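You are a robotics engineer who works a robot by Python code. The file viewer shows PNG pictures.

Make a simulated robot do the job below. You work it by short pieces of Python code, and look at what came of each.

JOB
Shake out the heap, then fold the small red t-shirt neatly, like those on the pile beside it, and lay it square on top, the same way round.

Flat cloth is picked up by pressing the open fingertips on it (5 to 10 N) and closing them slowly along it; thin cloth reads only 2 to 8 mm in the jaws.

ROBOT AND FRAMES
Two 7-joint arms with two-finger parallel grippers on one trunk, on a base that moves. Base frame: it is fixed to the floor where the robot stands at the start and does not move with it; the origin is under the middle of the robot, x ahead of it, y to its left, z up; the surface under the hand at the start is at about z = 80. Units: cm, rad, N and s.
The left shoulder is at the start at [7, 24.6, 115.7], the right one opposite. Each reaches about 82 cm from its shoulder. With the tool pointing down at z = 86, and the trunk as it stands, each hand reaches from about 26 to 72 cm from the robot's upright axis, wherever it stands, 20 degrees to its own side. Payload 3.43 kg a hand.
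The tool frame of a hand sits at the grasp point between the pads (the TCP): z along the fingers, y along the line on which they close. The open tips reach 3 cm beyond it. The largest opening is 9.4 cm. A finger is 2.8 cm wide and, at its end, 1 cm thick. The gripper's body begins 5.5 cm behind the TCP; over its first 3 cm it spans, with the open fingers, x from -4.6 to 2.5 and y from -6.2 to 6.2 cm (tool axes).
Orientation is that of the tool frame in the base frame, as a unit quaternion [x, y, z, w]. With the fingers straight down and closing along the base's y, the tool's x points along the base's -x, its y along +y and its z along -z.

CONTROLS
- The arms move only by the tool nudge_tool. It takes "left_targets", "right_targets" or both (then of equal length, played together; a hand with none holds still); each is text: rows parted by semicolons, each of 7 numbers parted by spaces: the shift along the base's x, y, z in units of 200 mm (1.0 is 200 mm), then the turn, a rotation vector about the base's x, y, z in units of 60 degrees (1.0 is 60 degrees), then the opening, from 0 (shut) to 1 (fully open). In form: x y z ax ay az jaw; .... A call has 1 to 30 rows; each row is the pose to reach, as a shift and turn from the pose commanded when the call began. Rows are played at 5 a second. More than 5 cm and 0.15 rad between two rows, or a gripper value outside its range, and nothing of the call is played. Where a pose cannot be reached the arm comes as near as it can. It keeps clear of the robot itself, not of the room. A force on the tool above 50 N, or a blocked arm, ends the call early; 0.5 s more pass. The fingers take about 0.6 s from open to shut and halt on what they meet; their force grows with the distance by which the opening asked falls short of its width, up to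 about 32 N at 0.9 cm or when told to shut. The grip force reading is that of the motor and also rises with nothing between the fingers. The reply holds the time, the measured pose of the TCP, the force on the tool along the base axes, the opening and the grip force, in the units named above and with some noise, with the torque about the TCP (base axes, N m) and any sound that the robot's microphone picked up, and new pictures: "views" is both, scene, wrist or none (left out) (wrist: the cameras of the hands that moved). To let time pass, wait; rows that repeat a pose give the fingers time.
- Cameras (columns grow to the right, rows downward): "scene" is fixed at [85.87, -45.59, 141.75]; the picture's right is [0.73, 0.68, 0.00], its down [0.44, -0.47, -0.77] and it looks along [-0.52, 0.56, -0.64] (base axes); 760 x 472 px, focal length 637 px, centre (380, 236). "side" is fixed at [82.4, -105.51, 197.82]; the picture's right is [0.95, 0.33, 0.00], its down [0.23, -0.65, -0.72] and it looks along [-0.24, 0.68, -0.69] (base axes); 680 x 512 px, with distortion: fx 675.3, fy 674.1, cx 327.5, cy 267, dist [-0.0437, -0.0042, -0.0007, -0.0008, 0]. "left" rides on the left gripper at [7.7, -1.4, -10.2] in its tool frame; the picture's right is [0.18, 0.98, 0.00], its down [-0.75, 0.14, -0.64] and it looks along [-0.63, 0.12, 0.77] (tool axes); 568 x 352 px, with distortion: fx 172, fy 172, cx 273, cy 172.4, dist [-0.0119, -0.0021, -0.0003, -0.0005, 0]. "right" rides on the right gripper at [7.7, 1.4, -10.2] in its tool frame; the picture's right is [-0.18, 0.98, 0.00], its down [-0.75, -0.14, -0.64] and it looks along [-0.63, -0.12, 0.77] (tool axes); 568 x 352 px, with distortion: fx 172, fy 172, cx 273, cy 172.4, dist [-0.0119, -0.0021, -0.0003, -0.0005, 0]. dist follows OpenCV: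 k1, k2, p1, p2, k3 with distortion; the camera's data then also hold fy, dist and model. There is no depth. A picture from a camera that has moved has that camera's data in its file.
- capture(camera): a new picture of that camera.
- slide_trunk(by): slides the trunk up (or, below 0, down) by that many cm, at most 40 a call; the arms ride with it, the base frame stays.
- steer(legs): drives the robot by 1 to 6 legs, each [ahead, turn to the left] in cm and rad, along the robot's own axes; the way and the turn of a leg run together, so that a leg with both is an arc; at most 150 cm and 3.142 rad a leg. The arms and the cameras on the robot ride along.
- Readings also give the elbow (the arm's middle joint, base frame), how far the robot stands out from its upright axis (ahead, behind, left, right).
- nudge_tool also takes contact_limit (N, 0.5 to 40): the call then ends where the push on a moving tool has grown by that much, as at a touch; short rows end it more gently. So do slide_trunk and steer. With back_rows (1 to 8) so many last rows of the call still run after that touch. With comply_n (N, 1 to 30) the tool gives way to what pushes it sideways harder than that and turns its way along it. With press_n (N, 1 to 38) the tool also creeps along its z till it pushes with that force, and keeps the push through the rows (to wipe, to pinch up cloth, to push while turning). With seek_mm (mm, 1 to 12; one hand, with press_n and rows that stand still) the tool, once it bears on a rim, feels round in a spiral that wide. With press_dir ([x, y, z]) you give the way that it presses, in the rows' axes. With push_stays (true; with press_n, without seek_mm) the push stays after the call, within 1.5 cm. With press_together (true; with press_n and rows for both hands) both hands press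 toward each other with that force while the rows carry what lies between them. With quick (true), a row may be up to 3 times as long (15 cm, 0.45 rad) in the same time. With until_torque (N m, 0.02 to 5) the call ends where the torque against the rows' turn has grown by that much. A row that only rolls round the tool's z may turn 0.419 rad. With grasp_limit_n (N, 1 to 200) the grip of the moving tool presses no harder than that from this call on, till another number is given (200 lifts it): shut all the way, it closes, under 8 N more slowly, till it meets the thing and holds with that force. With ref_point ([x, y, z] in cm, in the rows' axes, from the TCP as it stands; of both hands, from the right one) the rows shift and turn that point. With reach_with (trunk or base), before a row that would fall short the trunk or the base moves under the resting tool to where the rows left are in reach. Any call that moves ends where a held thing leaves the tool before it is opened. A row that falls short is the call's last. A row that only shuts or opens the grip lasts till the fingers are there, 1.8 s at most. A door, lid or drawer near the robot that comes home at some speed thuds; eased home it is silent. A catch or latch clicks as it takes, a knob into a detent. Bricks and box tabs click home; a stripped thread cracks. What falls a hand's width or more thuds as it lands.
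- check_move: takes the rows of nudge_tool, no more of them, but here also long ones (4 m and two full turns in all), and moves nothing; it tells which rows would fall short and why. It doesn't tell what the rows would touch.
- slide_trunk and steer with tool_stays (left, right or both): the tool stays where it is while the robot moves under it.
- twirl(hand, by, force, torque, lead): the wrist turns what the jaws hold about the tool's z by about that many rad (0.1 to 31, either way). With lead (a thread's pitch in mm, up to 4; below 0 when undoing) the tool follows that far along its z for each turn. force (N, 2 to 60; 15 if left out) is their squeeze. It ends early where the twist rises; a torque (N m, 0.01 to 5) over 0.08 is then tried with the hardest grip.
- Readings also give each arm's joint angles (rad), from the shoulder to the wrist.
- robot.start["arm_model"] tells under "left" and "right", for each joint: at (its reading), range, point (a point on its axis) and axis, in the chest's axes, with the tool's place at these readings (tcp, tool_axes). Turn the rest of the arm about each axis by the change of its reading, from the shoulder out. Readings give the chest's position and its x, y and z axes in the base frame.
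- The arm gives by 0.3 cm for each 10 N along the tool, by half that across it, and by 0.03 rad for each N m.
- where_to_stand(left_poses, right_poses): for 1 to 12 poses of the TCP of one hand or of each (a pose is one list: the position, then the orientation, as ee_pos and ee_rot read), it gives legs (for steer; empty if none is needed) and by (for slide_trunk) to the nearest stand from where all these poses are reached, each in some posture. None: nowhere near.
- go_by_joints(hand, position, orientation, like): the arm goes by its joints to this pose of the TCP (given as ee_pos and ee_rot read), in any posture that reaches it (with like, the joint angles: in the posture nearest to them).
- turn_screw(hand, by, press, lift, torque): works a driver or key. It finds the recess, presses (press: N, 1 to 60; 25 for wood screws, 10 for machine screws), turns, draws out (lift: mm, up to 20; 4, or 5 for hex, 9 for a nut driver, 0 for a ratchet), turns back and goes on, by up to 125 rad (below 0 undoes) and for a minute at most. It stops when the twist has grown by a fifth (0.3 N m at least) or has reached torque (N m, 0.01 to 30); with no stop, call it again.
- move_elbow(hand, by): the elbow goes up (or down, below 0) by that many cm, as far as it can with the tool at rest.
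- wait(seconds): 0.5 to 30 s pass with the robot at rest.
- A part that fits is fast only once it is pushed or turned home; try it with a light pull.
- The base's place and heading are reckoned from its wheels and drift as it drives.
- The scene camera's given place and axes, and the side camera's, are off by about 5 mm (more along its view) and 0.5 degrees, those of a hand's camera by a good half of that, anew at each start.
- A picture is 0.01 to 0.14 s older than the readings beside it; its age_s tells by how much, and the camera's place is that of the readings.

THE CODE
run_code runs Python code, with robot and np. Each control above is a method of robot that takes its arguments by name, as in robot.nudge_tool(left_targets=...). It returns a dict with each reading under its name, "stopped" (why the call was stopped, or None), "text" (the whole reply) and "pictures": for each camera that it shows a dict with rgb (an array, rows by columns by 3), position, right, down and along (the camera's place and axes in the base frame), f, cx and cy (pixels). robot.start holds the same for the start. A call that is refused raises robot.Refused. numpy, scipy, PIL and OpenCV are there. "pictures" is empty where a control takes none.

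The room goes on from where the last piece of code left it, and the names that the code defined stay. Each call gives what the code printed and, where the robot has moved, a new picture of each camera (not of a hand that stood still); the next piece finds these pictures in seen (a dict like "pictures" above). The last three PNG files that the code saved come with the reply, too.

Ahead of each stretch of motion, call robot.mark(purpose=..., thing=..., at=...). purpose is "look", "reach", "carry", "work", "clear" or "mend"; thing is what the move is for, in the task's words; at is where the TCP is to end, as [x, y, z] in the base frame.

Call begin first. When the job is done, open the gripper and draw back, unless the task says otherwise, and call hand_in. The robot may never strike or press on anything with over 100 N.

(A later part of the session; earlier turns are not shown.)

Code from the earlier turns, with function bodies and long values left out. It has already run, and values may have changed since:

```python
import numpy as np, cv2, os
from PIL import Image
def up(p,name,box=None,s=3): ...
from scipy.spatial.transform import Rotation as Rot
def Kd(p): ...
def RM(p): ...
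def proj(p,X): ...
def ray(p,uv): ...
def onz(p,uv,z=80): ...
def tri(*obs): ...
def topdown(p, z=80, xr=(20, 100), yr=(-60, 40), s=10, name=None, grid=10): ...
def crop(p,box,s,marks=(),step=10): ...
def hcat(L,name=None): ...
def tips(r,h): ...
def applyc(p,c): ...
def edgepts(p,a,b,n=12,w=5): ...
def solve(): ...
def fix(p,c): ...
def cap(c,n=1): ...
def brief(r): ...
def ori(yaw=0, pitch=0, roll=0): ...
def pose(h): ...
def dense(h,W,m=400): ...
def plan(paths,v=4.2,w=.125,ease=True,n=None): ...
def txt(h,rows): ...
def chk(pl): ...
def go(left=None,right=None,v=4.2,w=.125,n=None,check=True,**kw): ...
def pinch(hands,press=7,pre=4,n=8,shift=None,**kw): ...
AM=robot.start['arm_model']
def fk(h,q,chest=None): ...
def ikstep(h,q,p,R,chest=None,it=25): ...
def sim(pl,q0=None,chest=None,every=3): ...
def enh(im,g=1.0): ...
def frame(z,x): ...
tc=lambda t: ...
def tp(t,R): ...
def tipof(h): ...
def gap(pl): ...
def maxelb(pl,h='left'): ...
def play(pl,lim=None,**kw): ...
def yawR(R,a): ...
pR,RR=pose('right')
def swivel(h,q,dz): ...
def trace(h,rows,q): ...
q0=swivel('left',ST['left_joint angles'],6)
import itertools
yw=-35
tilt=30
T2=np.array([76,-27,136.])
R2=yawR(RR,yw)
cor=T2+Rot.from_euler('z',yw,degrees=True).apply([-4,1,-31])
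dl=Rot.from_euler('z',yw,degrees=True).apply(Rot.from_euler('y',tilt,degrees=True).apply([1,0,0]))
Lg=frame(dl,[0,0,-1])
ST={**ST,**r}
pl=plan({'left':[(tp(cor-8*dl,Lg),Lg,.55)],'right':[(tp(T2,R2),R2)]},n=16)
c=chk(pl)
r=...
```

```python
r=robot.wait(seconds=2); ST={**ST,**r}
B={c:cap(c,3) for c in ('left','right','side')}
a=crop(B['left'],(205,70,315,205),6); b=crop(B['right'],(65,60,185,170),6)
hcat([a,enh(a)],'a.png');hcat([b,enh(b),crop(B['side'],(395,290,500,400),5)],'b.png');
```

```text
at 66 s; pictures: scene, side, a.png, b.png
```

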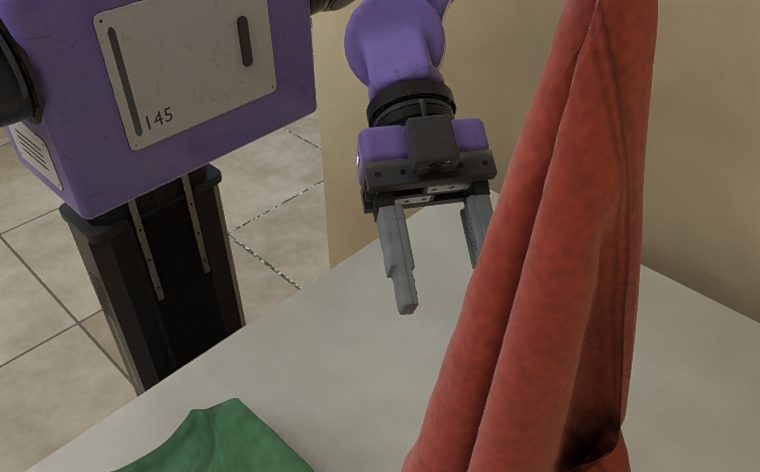

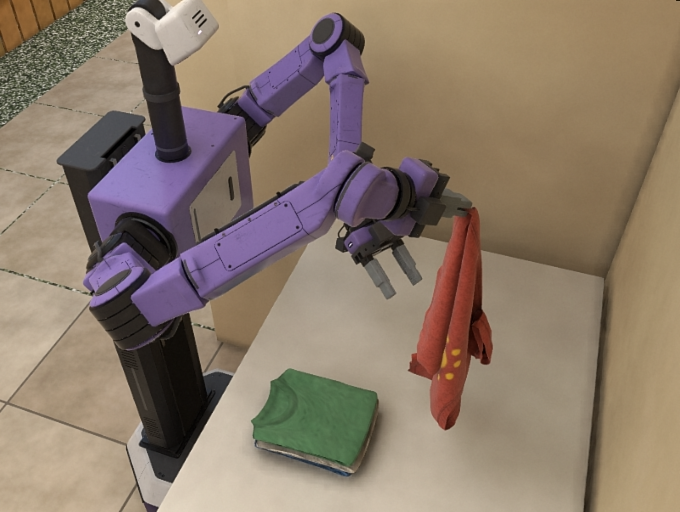

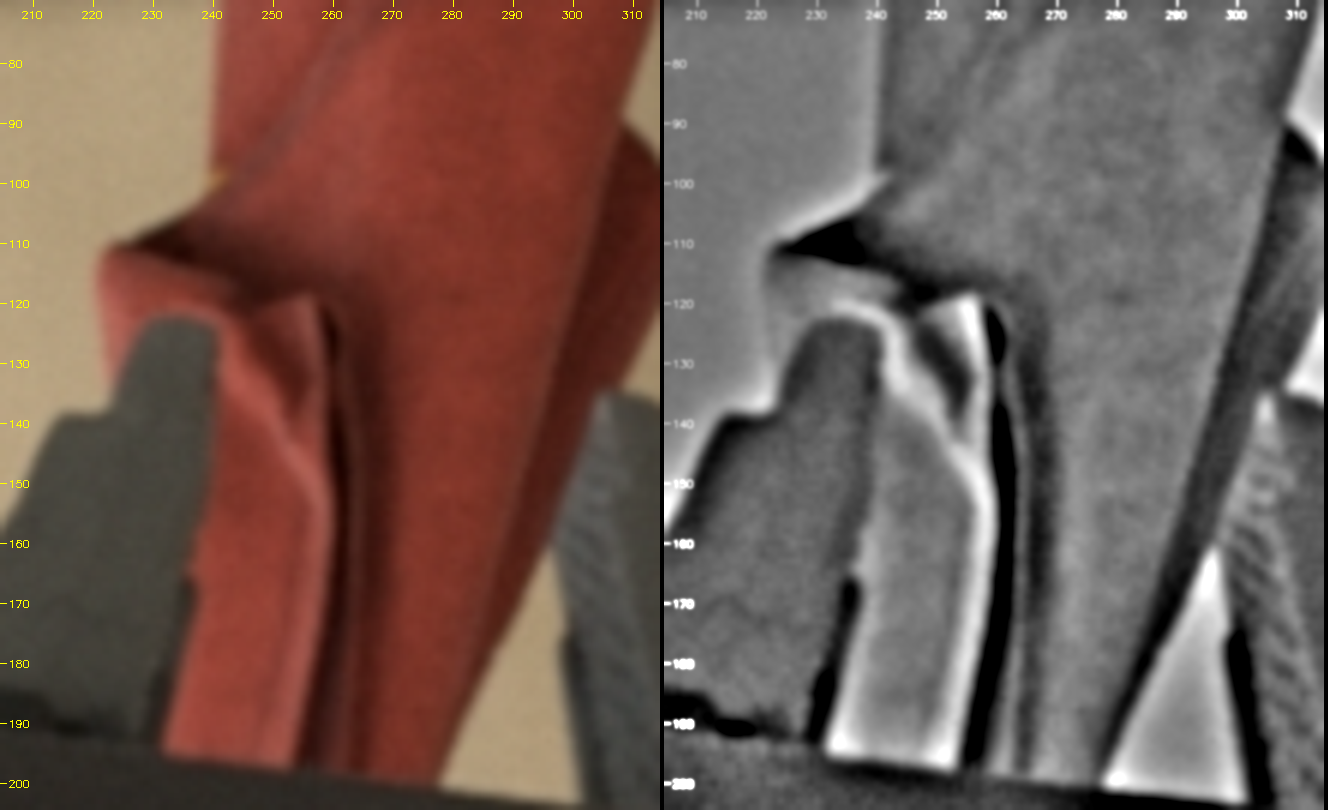

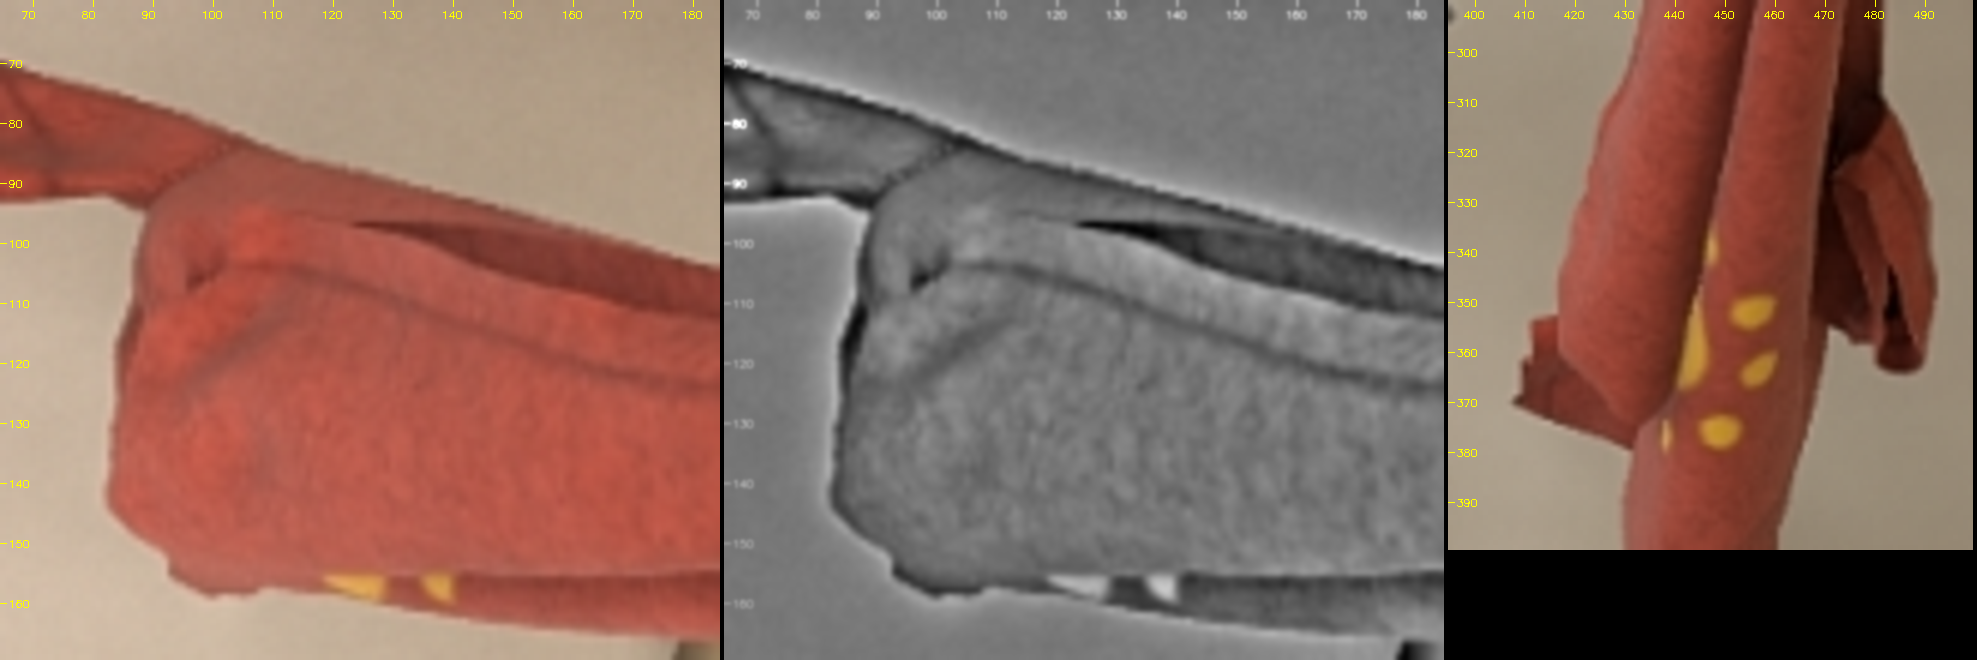

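View /workdir/runs/start0/a.png

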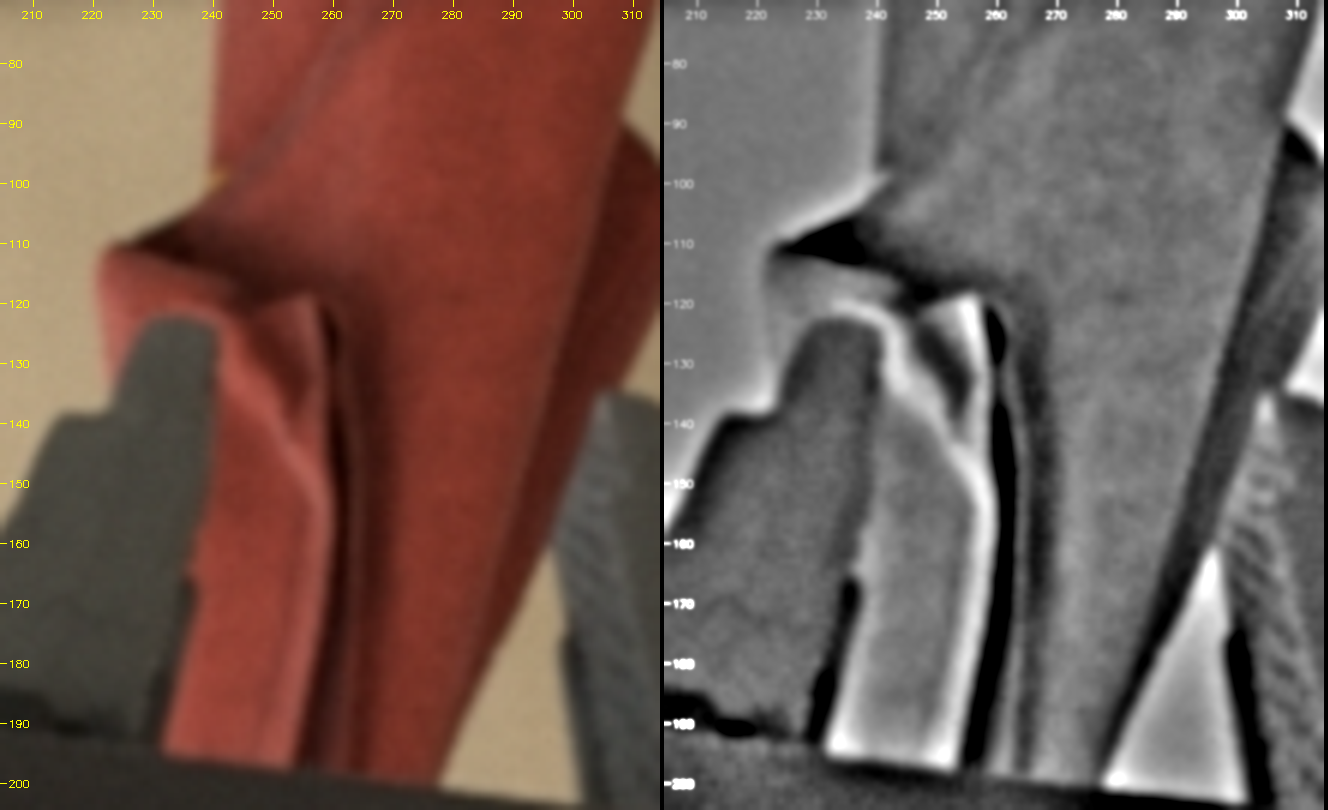

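```python
for nm,u in [('foot',(257,119)),('bulge',(258,150)),('back hem',(262,130)),('ridge',(241,124)),('tip',(222,111)),('notch',(246,122)),('up',(255,190))]:
    v=ray(B['left'],u); print(nm)
    for s in (14,16,17,18,19,20,21,22,24):
        X=B['left']['position']+s*v; print('   ',s,X.round(1),proj(B['right'],X)[0].round(0),proj(B['side'],X)[0].round(0))
```

```text
foot
    14 [ 65.7 -20.4 107.3] [35. 26.] [393. 295.]
    16 [ 67.3 -21.5 107. ] [51. 46.] [400. 303.]
    17 [ 68.1 -22.1 106.9] [58. 55.] [403. 306.]
    18 [ 68.9 -22.7 106.8] [65. 64.] [407. 310.]
    19 [ 69.7 -23.3 106.7] [71. 72.] [410. 314.]
    20 [ 70.5 -23.9 106.5] [78. 79.] [414. 318.]
    21 [ 71.3 -24.5 106.4] [84. 87.] [417. 321.]
    22 [ 72.1 -25.1 106.3] [89. 94.] [421. 325.]
    24 [ 73.7 -26.2 106.1] [100. 106.] [428. 333.]
bulge
    14 [ 66.  -20.1 109.6] [45. 22.] [396. 286.]
    16 [ 67.6 -21.2 109.7] [62. 43.] [403. 292.]
    17 [ 68.4 -21.8 109.8] [70. 52.] [407. 295.]
    18 [ 69.3 -22.3 109.8] [78. 61.] [411. 298.]
    19 [ 70.1 -22.9 109.9] [85. 69.] [414. 301.]
    20 [ 70.9 -23.5 109.9] [92. 78.] [418. 304.]
    21 [ 71.7 -24.  109.9] [99. 85.] [422. 307.]
    22 [ 72.6 -24.6 110. ] [105.  92.] [426. 310.]
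    24 [ 74.2 -25.7 110.1] [117. 106.] [434. 317.]
back hem
    14 [ 66. -20. 108.] [42. 25.] [396. 292.]
    16 [ 67.7 -21.1 107.9] [58. 44.] [403. 298.]
    17 [ 68.5 -21.7 107.8] [66. 53.] [406. 302.]
    18 [ 69.3 -22.2 107.7] [73. 62.] [410. 305.]
    19 [ 70.1 -22.8 107.7] [80. 70.] [414. 309.]
    20 [ 71.  -23.4 107.6] [87. 78.] [417. 312.]
    21 [ 71.8 -23.9 107.5] [93. 85.] [421. 316.]
    22 [ 72.6 -24.5 107.5] [99. 92.] [425. 319.]
    24 [ 74.3 -25.6 107.3] [110. 105.] [433. 327.]
ridge
    14 [ 65.  -21.3 107.8] [24. 28.] [388. 296.]
    16 [ 66.5 -22.6 107.7] [39. 49.] [394. 303.]
    17 [ 67.2 -23.3 107.6] [47. 58.] [397. 307.]
    18 [ 68.  -23.9 107.5] [54. 67.] [401. 311.]
    19 [ 68.7 -24.6 107.4] [60. 76.] [404. 315.]
    20 [ 69.5 -25.2 107.4] [67. 84.] [407. 319.]
    21 [ 70.3 -25.9 107.3] [73. 92.] [410. 322.]
    22 [ 71.  -26.5 107.2] [78. 99.] [413. 326.]
    24 [ 72.5 -27.8 107.1] [ 89. 113.] [420. 334.]
tip
    14 [ 63.9 -22.3 107.2] [ 5. 30.] [381. 301.]
    16 [ 65.2 -23.8 106.9] [18. 51.] [386. 309.]
    17 [ 65.9 -24.5 106.8] [25. 61.] [388. 313.]
    18 [ 66.6 -25.2 106.7] [31. 70.] [391. 317.]
    19 [ 67.3 -26.  106.5] [37. 79.] [393. 322.]
    20 [ 67.9 -26.7 106.4] [43. 88.] [396. 326.]
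    21 [ 68.6 -27.4 106.3] [49. 96.] [399. 330.]
    22 [ 69.3 -28.2 106.2] [ 54. 104.] [401. 335.]
    24 [ 70.7 -29.6 105.9] [ 65. 118.] [406. 343.]
notch
    14 [ 65.2 -21.  107.6] [28. 28.] [390. 296.]
    16 [ 66.7 -22.3 107.4] [43. 48.] [396. 303.]
    17 [ 67.5 -22.9 107.3] [50. 57.] [399. 307.]
    18 [ 68.3 -23.6 107.3] [57. 66.] [402. 311.]
    19 [ 69.  -24.2 107.2] [64. 75.] [406. 315.]
    20 [ 69.8 -24.8 107.1] [70. 83.] [409. 319.]
    21 [ 70.6 -25.5 107. ] [76. 90.] [412. 322.]
    22 [ 71.3 -26.1 106.9] [82. 98.] [416. 326.]
    24 [ 72.9 -27.4 106.7] [ 93. 111.] [422. 334.]
up
    14 [ 65.7 -19.6 112.8] [50.  9.] [396. 271.]
    16 [ 67.3 -20.6 113.3] [69. 30.] [404. 275.]
    17 [ 68.1 -21.2 113.6] [79. 40.] [407. 277.]
    18 [ 68.9 -21.7 113.9] [87. 50.] [411. 279.]
    19 [ 69.7 -22.2 114.2] [96. 59.] [415. 281.]
    20 [ 70.5 -22.8 114.4] [104.  68.] [419. 283.]
    21 [ 71.3 -23.3 114.7] [112.  76.] [423. 285.]
    22 [ 72.1 -23.8 115. ] [119.  84.] [427. 287.]
    24 [ 73.7 -24.9 115.5] [133.  99.] [435. 291.]
at 66 s; pictures: none, as the robot has not moved
```

```python
def redmask(p):
    im=cv2.GaussianBlur(p['rgb'],(0,0),.7).astype(float); r,g,b=im[...,0],im[...,1],im[...,2]
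    return (((r>1.55*g)&(r>1.6*b)&(r>25))|((r>100)&(g>2.0*b)&(r>2.4*b))).astype(np.uint8)
B['scene']=cap('scene',1)
L=[]
for z in (103,106.3,108,110,114):
    xs=np.arange(86,66,-.05);ys=np.arange(-17,-37,-.05);XX,YY=np.meshgrid(xs,ys,indexing='ij');X=np.stack([XX.ravel(),YY.ravel(),np.full(XX.size,z)],1)
    im=np.zeros(XX.shape+(3,),np.uint8)
    for k,c in enumerate(('left','right','side')):
        u=proj(B[c],X).astype(np.float32); im[...,k]=200*cv2.remap(redmask(B[c]),u[:,0].reshape(XX.shape),u[:,1].reshape(XX.shape),cv2.INTER_NEAREST)
    for x in range(66,87,2): cv2.line(im,(0,int((86-x)*20)),(400,int((86-x)*20)),(60,60,60),1); cv2.putText(im,str(x),(0,int((86-x)*20)),0,.4,(255,255,255),1)
    for y in range(-36,-17,2): cv2.line(im,(int((-17-y)*20),0),(int((-17-y)*20),400),(60,60,60),1); cv2.putText(im,str(y),(int((-17-y)*20)-14,12),0,.35,(255,255,255),1)
    L.append(im)
Image.fromarray(np.vstack([hcat(L[:3]),hcat(L[3:]+[L[0]*0])])).save('a.png')
```

```text
at 66 s; pictures: a.png
```

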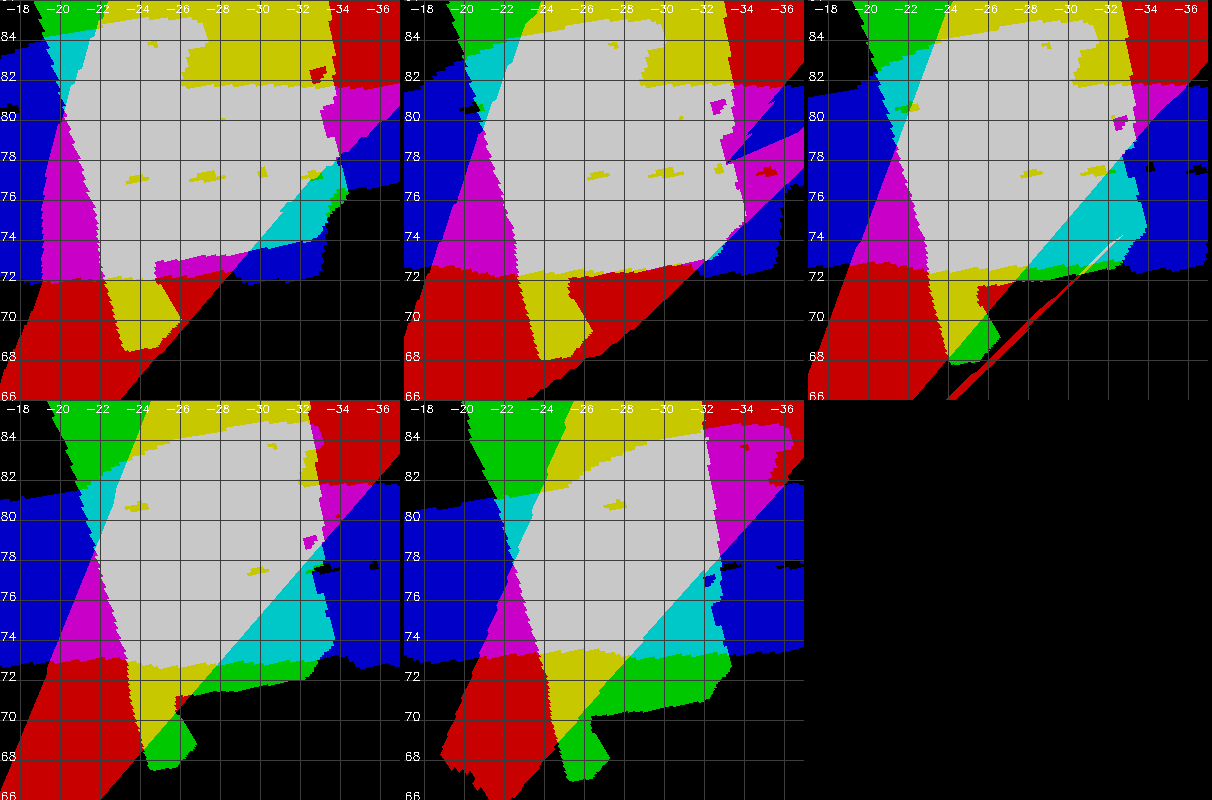

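```python
def dirv(az,tilt): return Rot.from_euler('z',az,degrees=True).apply(Rot.from_euler('y',tilt,degrees=True).apply([1,0,0]))
dl=dirv(-76,22); Lg=frame(dl,[0,0,-1]); cor=np.array([73.0,-25.3,107.2])
pl=plan({'left':[(tp(cor-4.5*dl,Lg),Lg,.4)]}); c=chk(pl); print(c,maxelb(pl)); sim(pl)
if 'every row' in c: r=play(pl)
B={c:cap(c,3) for c in ('left','right','side')}
a=crop(B['left'],(205,50,335,185),5); b=crop(B['right'],(55,30,185,165),5)
hcat([a,enh(a),b],'a.png');
```

```text
every row is in reach 22.34029940292669
left 0 [ 66. -18. 110.] elb [ 42.  20. 134.] q [ 2.36  0.36  0.94  2.03 -2.21 -0.59  1.86] err 0.0
left 3 [ 69. -18. 110.] elb [ 43.  22. 131.] q [ 2.25  0.44  0.9   1.87 -2.48 -0.1   1.55] err 0.0
left 6 [ 71. -19. 110.] elb [ 45.  21. 129.] q [ 2.15  0.4   0.87  1.62 -2.7   0.41  1.34] err 0.0
left 7 [ 71. -19. 110.] elb [ 45.  21. 129.] q [ 2.14  0.39  0.87  1.58 -2.73  0.47  1.31] err 0.0
t 68.2 stopped None
left [71.29, -18.5, 109.95] [0.51, 0.654, -0.345, 0.439] F [-1.9, -0.7, -1.2] w 3.64 gf 0.0 elb [44.6, 19.3, 131.0] q [2.222, 0.318, 0.74, 1.583, -2.485, 0.548, 1.119]
right [74.3, -28.95, 137.45] [0.283, 0.812, 0.475, 0.189] F [1.6, -0.9, -3.5] w 0.28 gf 13.8 elb [37.6, -55.8, 130.4] q [2.314, 0.799, 1.393, 1.339, -0.539, -1.164, 1.566]
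[13.95, -12.49, 0.0] [64.0, 27.0, 39.0, 50.0] [13.85, -12.48, 115.72]
["left joints allow a turn about the tool's z of: [4.363, -2.269]"]
at 68 s; pictures: scene, left, side, a.png
```

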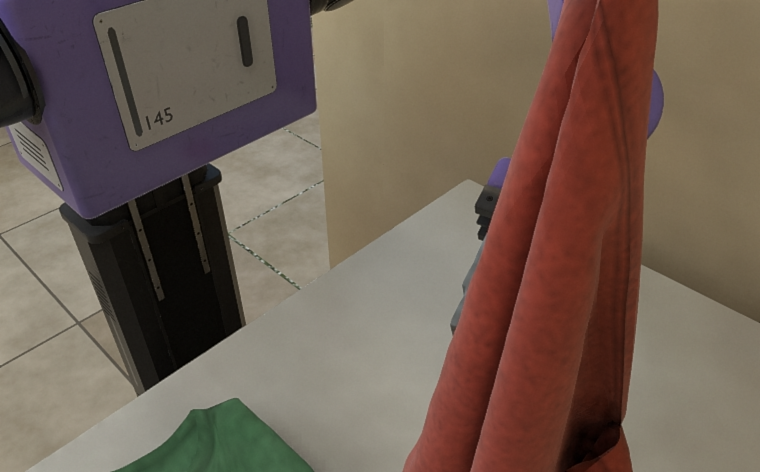

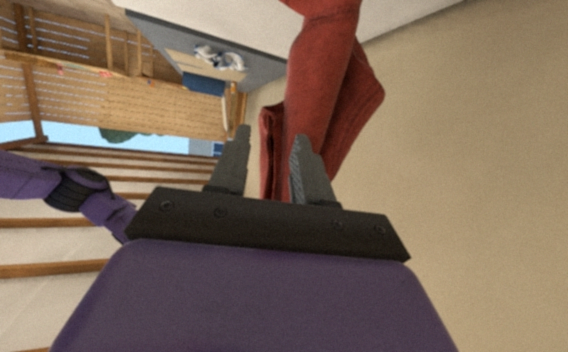

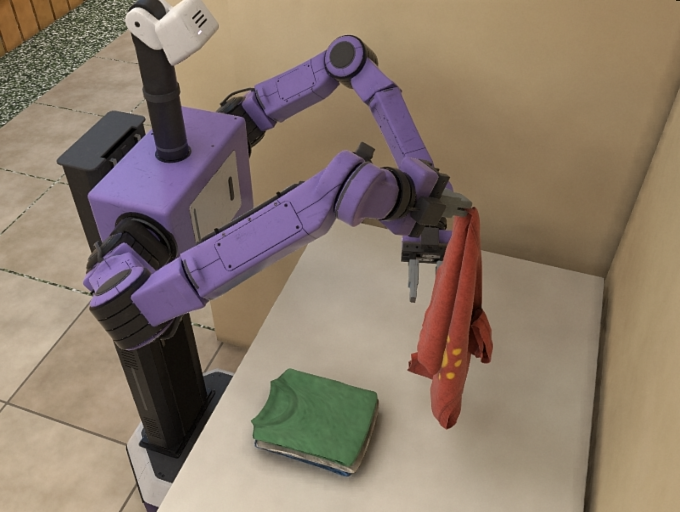

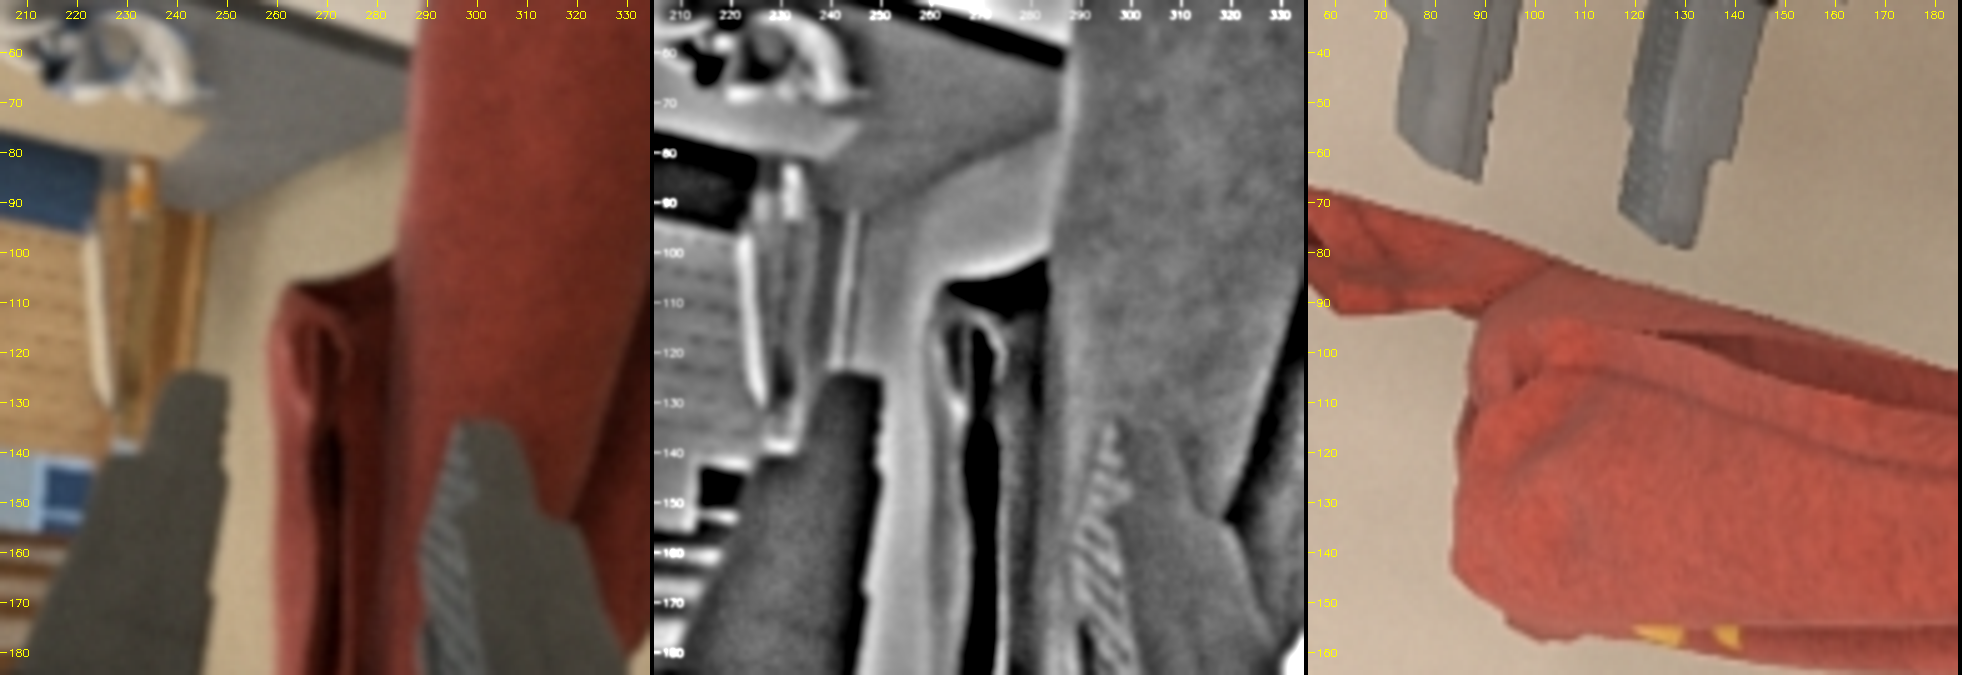

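View /workdir/runs/start0/a.png

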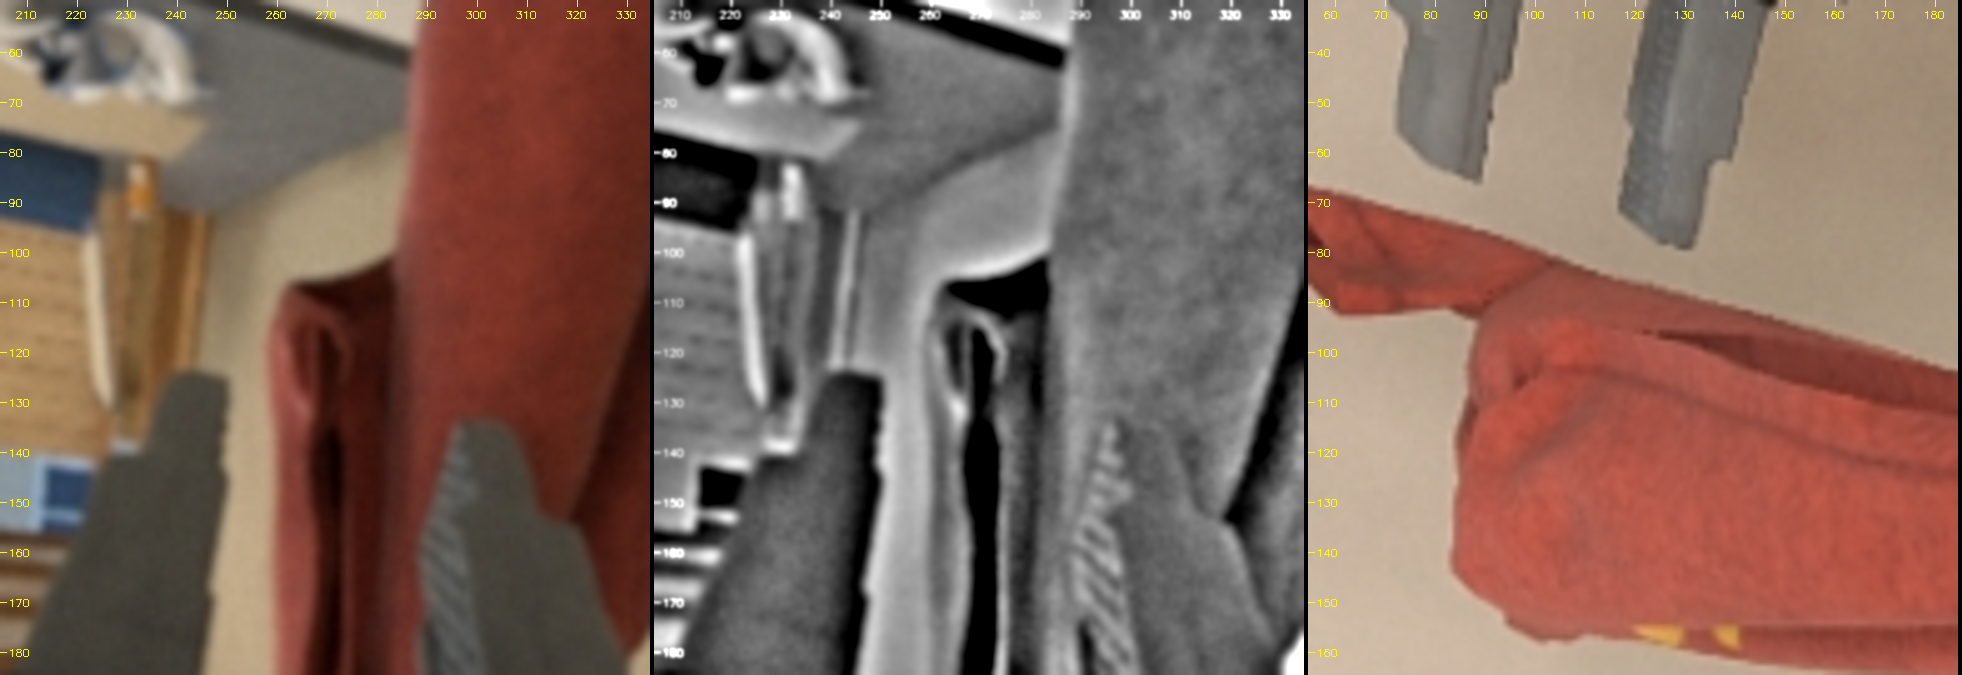

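```python
pL,RL=pose('left')
for nm,u in [('foot',(269,112)),('back hem',(275,121)),('inner',(285,120)),('front ridge',(259,120)),('bulge',(266,133)),('back hem up',(274,140))]:
    v=ray(B['left'],u); print(nm)
    for s in (17,18,19,20,21,22):
        X=B['left']['position']+s*v; print('   ',s,X.round(1),'tool',RL.inv().apply(X-pL).round(2),proj(B['right'],X)[0].round(0))
```

```text
foot
    17 [ 71.9 -23.2 106.1] tool [ 1.77 -0.54  5.79] [91. 81.]
    18 [ 72.2 -24.2 106.1] tool [ 1.42 -0.5   6.73] [92. 88.]
    19 [ 72.5 -25.1 106.1] tool [ 1.07 -0.46  7.66] [92. 95.]
    20 [ 72.7 -26.1 106. ] tool [ 0.72 -0.41  8.6 ] [ 92. 102.]
    21 [ 73. -27. 106.] tool [ 0.37 -0.37  9.54] [ 93. 109.]
    22 [ 73.3 -28.  106. ] tool [ 0.03 -0.32 10.47] [ 93. 116.]
back hem
    17 [ 72.5 -23.  106.8] tool [1.13 0.15 5.49] [100.  82.]
    18 [ 72.9 -23.9 106.8] tool [0.75 0.23 6.41] [100.  90.]
    19 [ 73.2 -24.9 106.9] tool [0.36 0.32 7.33] [101.  97.]
    20 [ 73.5 -25.8 106.9] tool [-0.02  0.4   8.25] [102. 104.]
    21 [ 73.8 -26.8 106.9] tool [-0.41  0.49  9.17] [102. 110.]
    22 [ 74.2 -27.7 106.9] tool [-0.79  0.57 10.09] [103. 117.]
inner
    17 [ 73.4 -22.7 106.6] tool [1.4  1.06 5.49] [107.  84.]
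    18 [ 73.8 -23.6 106.6] tool [1.04 1.2  6.41] [108.  91.]
    19 [ 74.2 -24.5 106.6] tool [0.67 1.33 7.33] [109.  98.]
    20 [ 74.5 -25.5 106.6] tool [0.3  1.47 8.25] [110. 105.]
    21 [ 74.9 -26.4 106.6] tool [-0.07  1.61  9.17] [111. 111.]
    22 [ 75.3 -27.3 106.6] tool [-0.44  1.75 10.09] [112. 118.]
front ridge
    17 [ 71.1 -23.4 107. ] tool [ 0.95 -1.36  5.48] [86. 79.]
    18 [ 71.3 -24.4 107. ] tool [ 0.56 -1.36  6.4 ] [86. 86.]
    19 [ 71.6 -25.4 107. ] tool [ 0.16 -1.36  7.32] [86. 94.]
    20 [ 71.8 -26.3 107.1] tool [-0.23 -1.37  8.24] [ 86. 101.]
    21 [ 72.1 -27.3 107.1] tool [-0.63 -1.37  9.16] [ 86. 108.]
    22 [ 72.3 -28.3 107.1] tool [-1.02 -1.37 10.08] [ 86. 115.]
bulge
    17 [ 71.9 -23.1 108.1] tool [-0.01 -0.52  5.01] [97. 80.]
    18 [ 72.2 -24.1 108.2] tool [-0.46 -0.47  5.9 ] [98. 88.]
    19 [ 72.5 -25.  108.2] tool [-0.91 -0.42  6.79] [98. 95.]
    20 [ 72.8 -26.  108.3] tool [-1.37 -0.38  7.68] [ 99. 102.]
    21 [ 73.  -27.  108.4] tool [-1.82 -0.33  8.58] [ 99. 110.]
    22 [ 73.3 -27.9 108.5] tool [-2.27 -0.29  9.47] [100. 117.]
back hem up
    17 [ 72.7 -22.8 108.6] tool [-0.45  0.35  4.71] [106.  82.]
    18 [ 73.1 -23.8 108.7] tool [-0.93  0.45  5.58] [107.  89.]
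    19 [ 73.4 -24.7 108.8] tool [-1.4   0.54  6.46] [109.  96.]
    20 [ 73.7 -25.6 108.9] tool [-1.88  0.64  7.33] [110. 103.]
    21 [ 74.1 -26.6 109. ] tool [-2.36  0.74  8.2 ] [111. 110.]
    22 [ 74.4 -27.5 109.2] tool [-2.84  0.84  9.08] [112. 117.]
at 68 s; pictures: none, as the robot has not moved
```

```python
f=lambda x,y,z:pL+RL.apply([x,y,z])
rows=[(f(-.1,-.7,1.3),RL,.3),(f(-.2,-.75,3),RL,.3),(f(-.2,-.75,4.6),RL,.3),(f(-.2,-.7,6),RL,.3),(f(-.2,-.65,7.2),RL,.3),(f(-.2,-.6,7.8),RL,.3),(f(-.2,-.55,7.9),RL,.15),(f(-.2,-.5,7.9),RL,0),(f(-.2,-.5,7.9),RL,0)]
r=play({'left':rows})
B={c:cap(c,2) for c in ('left','right')}
a=crop(B['left'],(205,70,335,205),5); b=crop(B['right'],(45,40,175,175),5)
hcat([a,b],'a.png');
```

```text
t 70.8 stopped None
left [72.6, -25.86, 107.17] [0.511, 0.652, -0.346, 0.441] F [-2.4, -0.5, -0.4] w 0.2 gf 31.9 elb [47.1, 13.3, 128.2] q [2.086, 0.112, 0.798, 1.384, -2.388, 0.492, 1.1]
right [74.31, -28.97, 137.44] [0.283, 0.812, 0.475, 0.189] F [1.8, -0.6, -3.1] w 0.28 gf 14.4 elb [37.6, -55.8, 130.4] q [2.314, 0.799, 1.393, 1.339, -0.539, -1.164, 1.566]
[13.95, -12.49, 0.0] [64.0, 27.0, 33.0, 50.0] [13.86, -12.49, 115.72]
["left joints allow a turn about the tool's z of: [4.363, -2.094]"]
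at 72 s; pictures: scene, left, side, a.png
```

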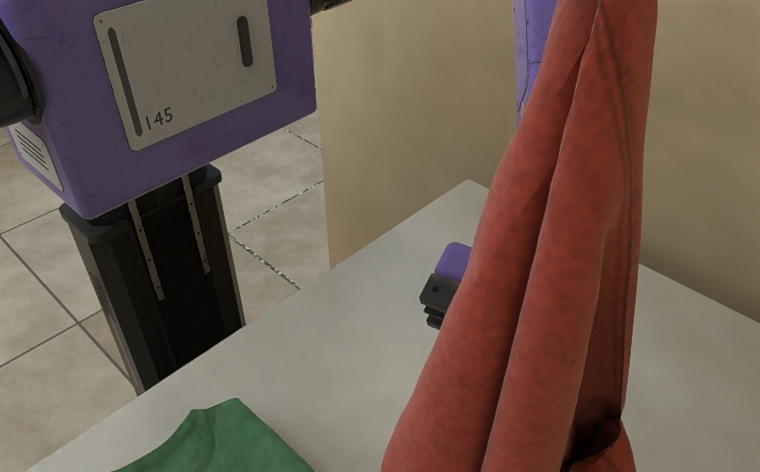

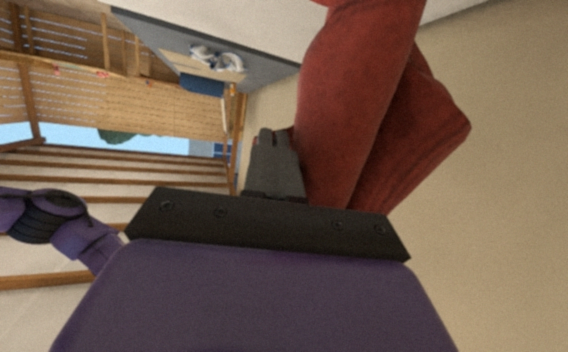

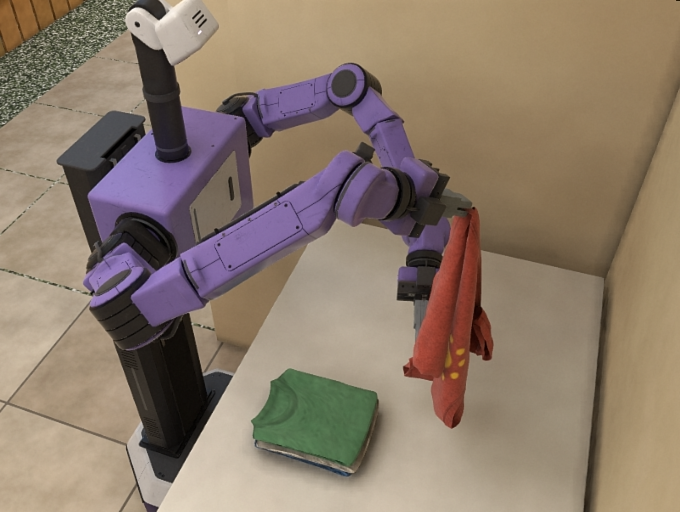

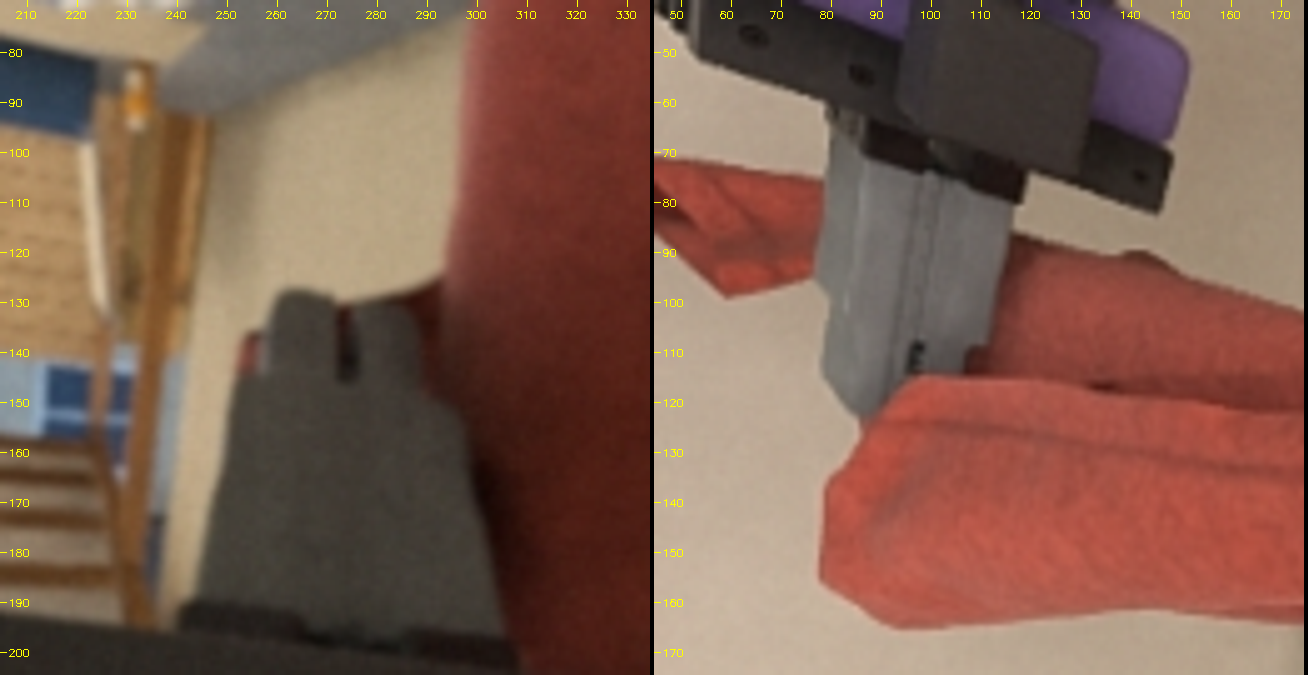

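```python
robot.mark(purpose='work',thing='stretch the hem of the red t-shirt between the hands',at=[71,-19.5,109.5])
r=go(left=[(f(.3,-.6,1.5),RL,0)],v=2)
B={c:cap(c,1) for c in ('left','right')}
a=crop(B['left'],(205,70,335,205),5); b=crop(B['right'],(45,20,195,170),4.5)
hcat([a,b],'a.png');
```

```text
t 72.9 stopped None
left [71.04, -19.85, 109.15] [0.51, 0.655, -0.345, 0.438] F [-2.1, -0.8, -1.7] w 0.2 gf 31.8 elb [45.1, 18.4, 130.6] q [2.197, 0.29, 0.756, 1.574, -2.445, 0.518, 1.098]
right [74.3, -28.93, 137.45] [0.282, 0.812, 0.475, 0.189] F [2.0, -0.7, -3.6] w 0.28 gf 14.0 elb [37.5, -55.9, 130.5] q [2.314, 0.799, 1.393, 1.339, -0.539, -1.162, 1.564]
[13.95, -12.49, 0.0] [64.0, 27.0, 38.0, 50.0] [13.85, -12.46, 115.76]
["left joints allow a turn about the tool's z of: [4.363, -2.269]"]
at 74 s; pictures: scene, left, side, a.png
```

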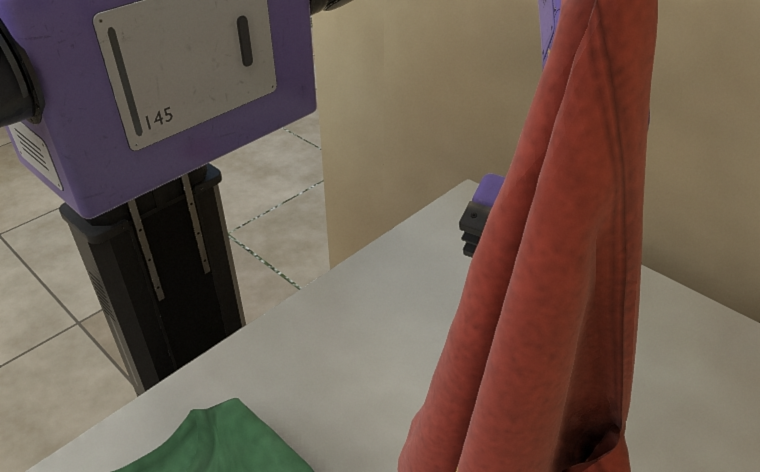

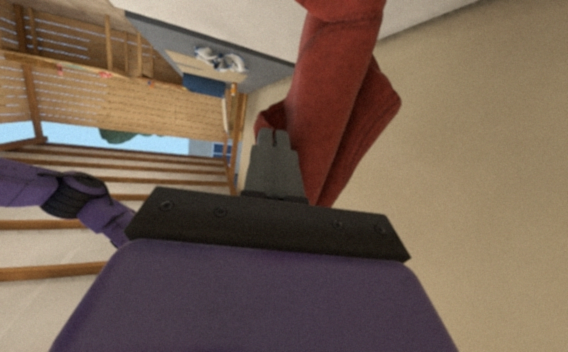

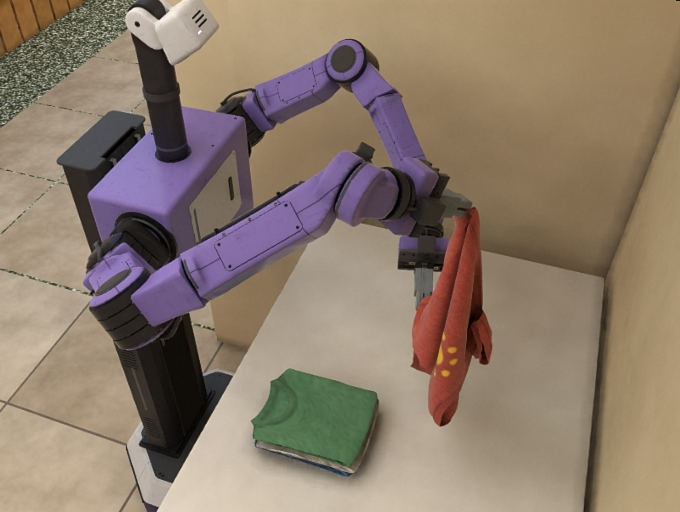

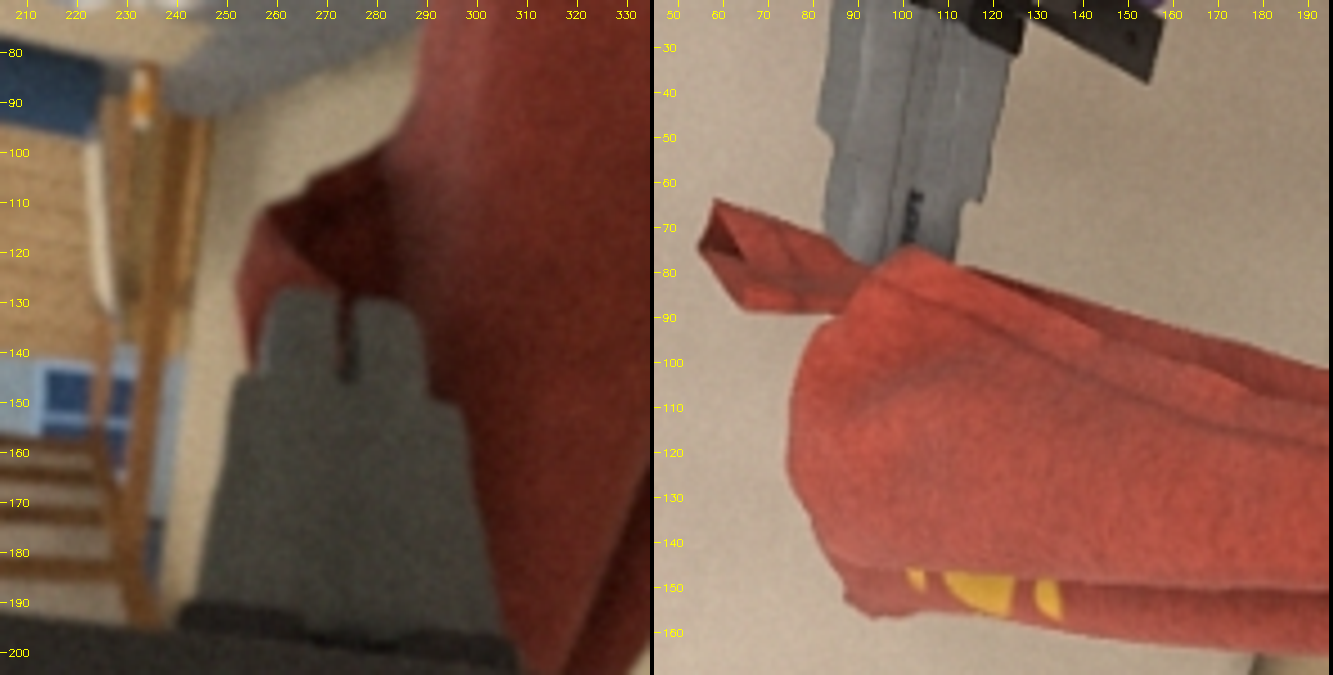

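```python
L1=frame([.25,-.75,-.6],[0,.6,-.8]); L2=frame([.3,-.5,-.8],[0,1,-.4]); L3=frame([.4,-.3,-.87],[0,1,0])
R1=frame([.52,.62,-.55],[-.85,.5,0]); R2=frame([.45,.55,-.7],[-1,.25,0]); R3=frame([.4,.45,-.8],[-1,0,0])
WL=[(tp([71,-9,112],L1),L1),(tp([73,4.5,120],L2),L2),(tp([75,12,127],L3),L3)]
WR=[(tp([76,-25,134],R1),R1),(tp([75.5,-20.5,130],R2),R2),(tp([75,-16.3,127],R3),R3)]
pl=plan({'left':WL,'right':WR},v=3.3); c=chk(pl); print(c,maxelb(pl),gap(pl)); sim(pl,every=4)
```

```text
every row is in reach 20.325956433919515 [28.5, 28.2, 28.0, 27.8, 27.7, 27.5, 27.2, 27.0, 26.9, 27.1, 27.3, 27.7, 28.1, 28.3]
left 0 [ 71. -18. 110.] elb [ 44.  19. 132.] q [ 2.26  0.3   0.71  1.61 -2.48  0.54  1.12] err 0.0
left 4 [ 70.  -6. 114.] elb [ 37.  20. 138.] q [ 2.62  0.32  0.39  1.7  -2.77  0.79  1.21] err 0.0
left 8 [ 72.   4. 121.] elb [ 33.  13. 142.] q [ 2.8   0.01 -0.06  1.52 -2.78  1.28  0.93] err 0.0
left 12 [ 74.  12. 129.] elb [ 35.   7. 141.] q [ 2.72 -0.22 -0.5   1.23 -2.78  1.64  0.61] err 0.0
left 13 [ 74.  13. 130.] elb [ 35.   7. 141.] q [ 2.72 -0.22 -0.51  1.2  -2.81  1.65  0.61] err 0.0
right 0 [ 74. -29. 137.] elb [ 38. -56. 131.] q [ 2.31  0.79  1.39  1.33 -0.54 -1.18  1.56] err 0.0
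right 4 [ 74. -27. 136.] elb [ 39. -54. 131.] q [ 2.31  0.73  1.38  1.31 -0.53 -1.24  1.56] err 0.0
right 8 [ 74. -23. 133.] elb [ 40. -51. 132.] q [ 2.29  0.62  1.37  1.27 -0.53 -1.34  1.47] err 0.0
right 12 [ 74. -18. 130.] elb [ 42. -47. 133.] q [ 2.26  0.46  1.37  1.21 -0.55 -1.46  1.34] err 0.0
right 13 [ 74. -18. 129.] elb [ 42. -47. 133.] q [ 2.26  0.44  1.37  1.2  -0.56 -1.47  1.32] err 0.0
at 75 s; pictures: scene, side
```

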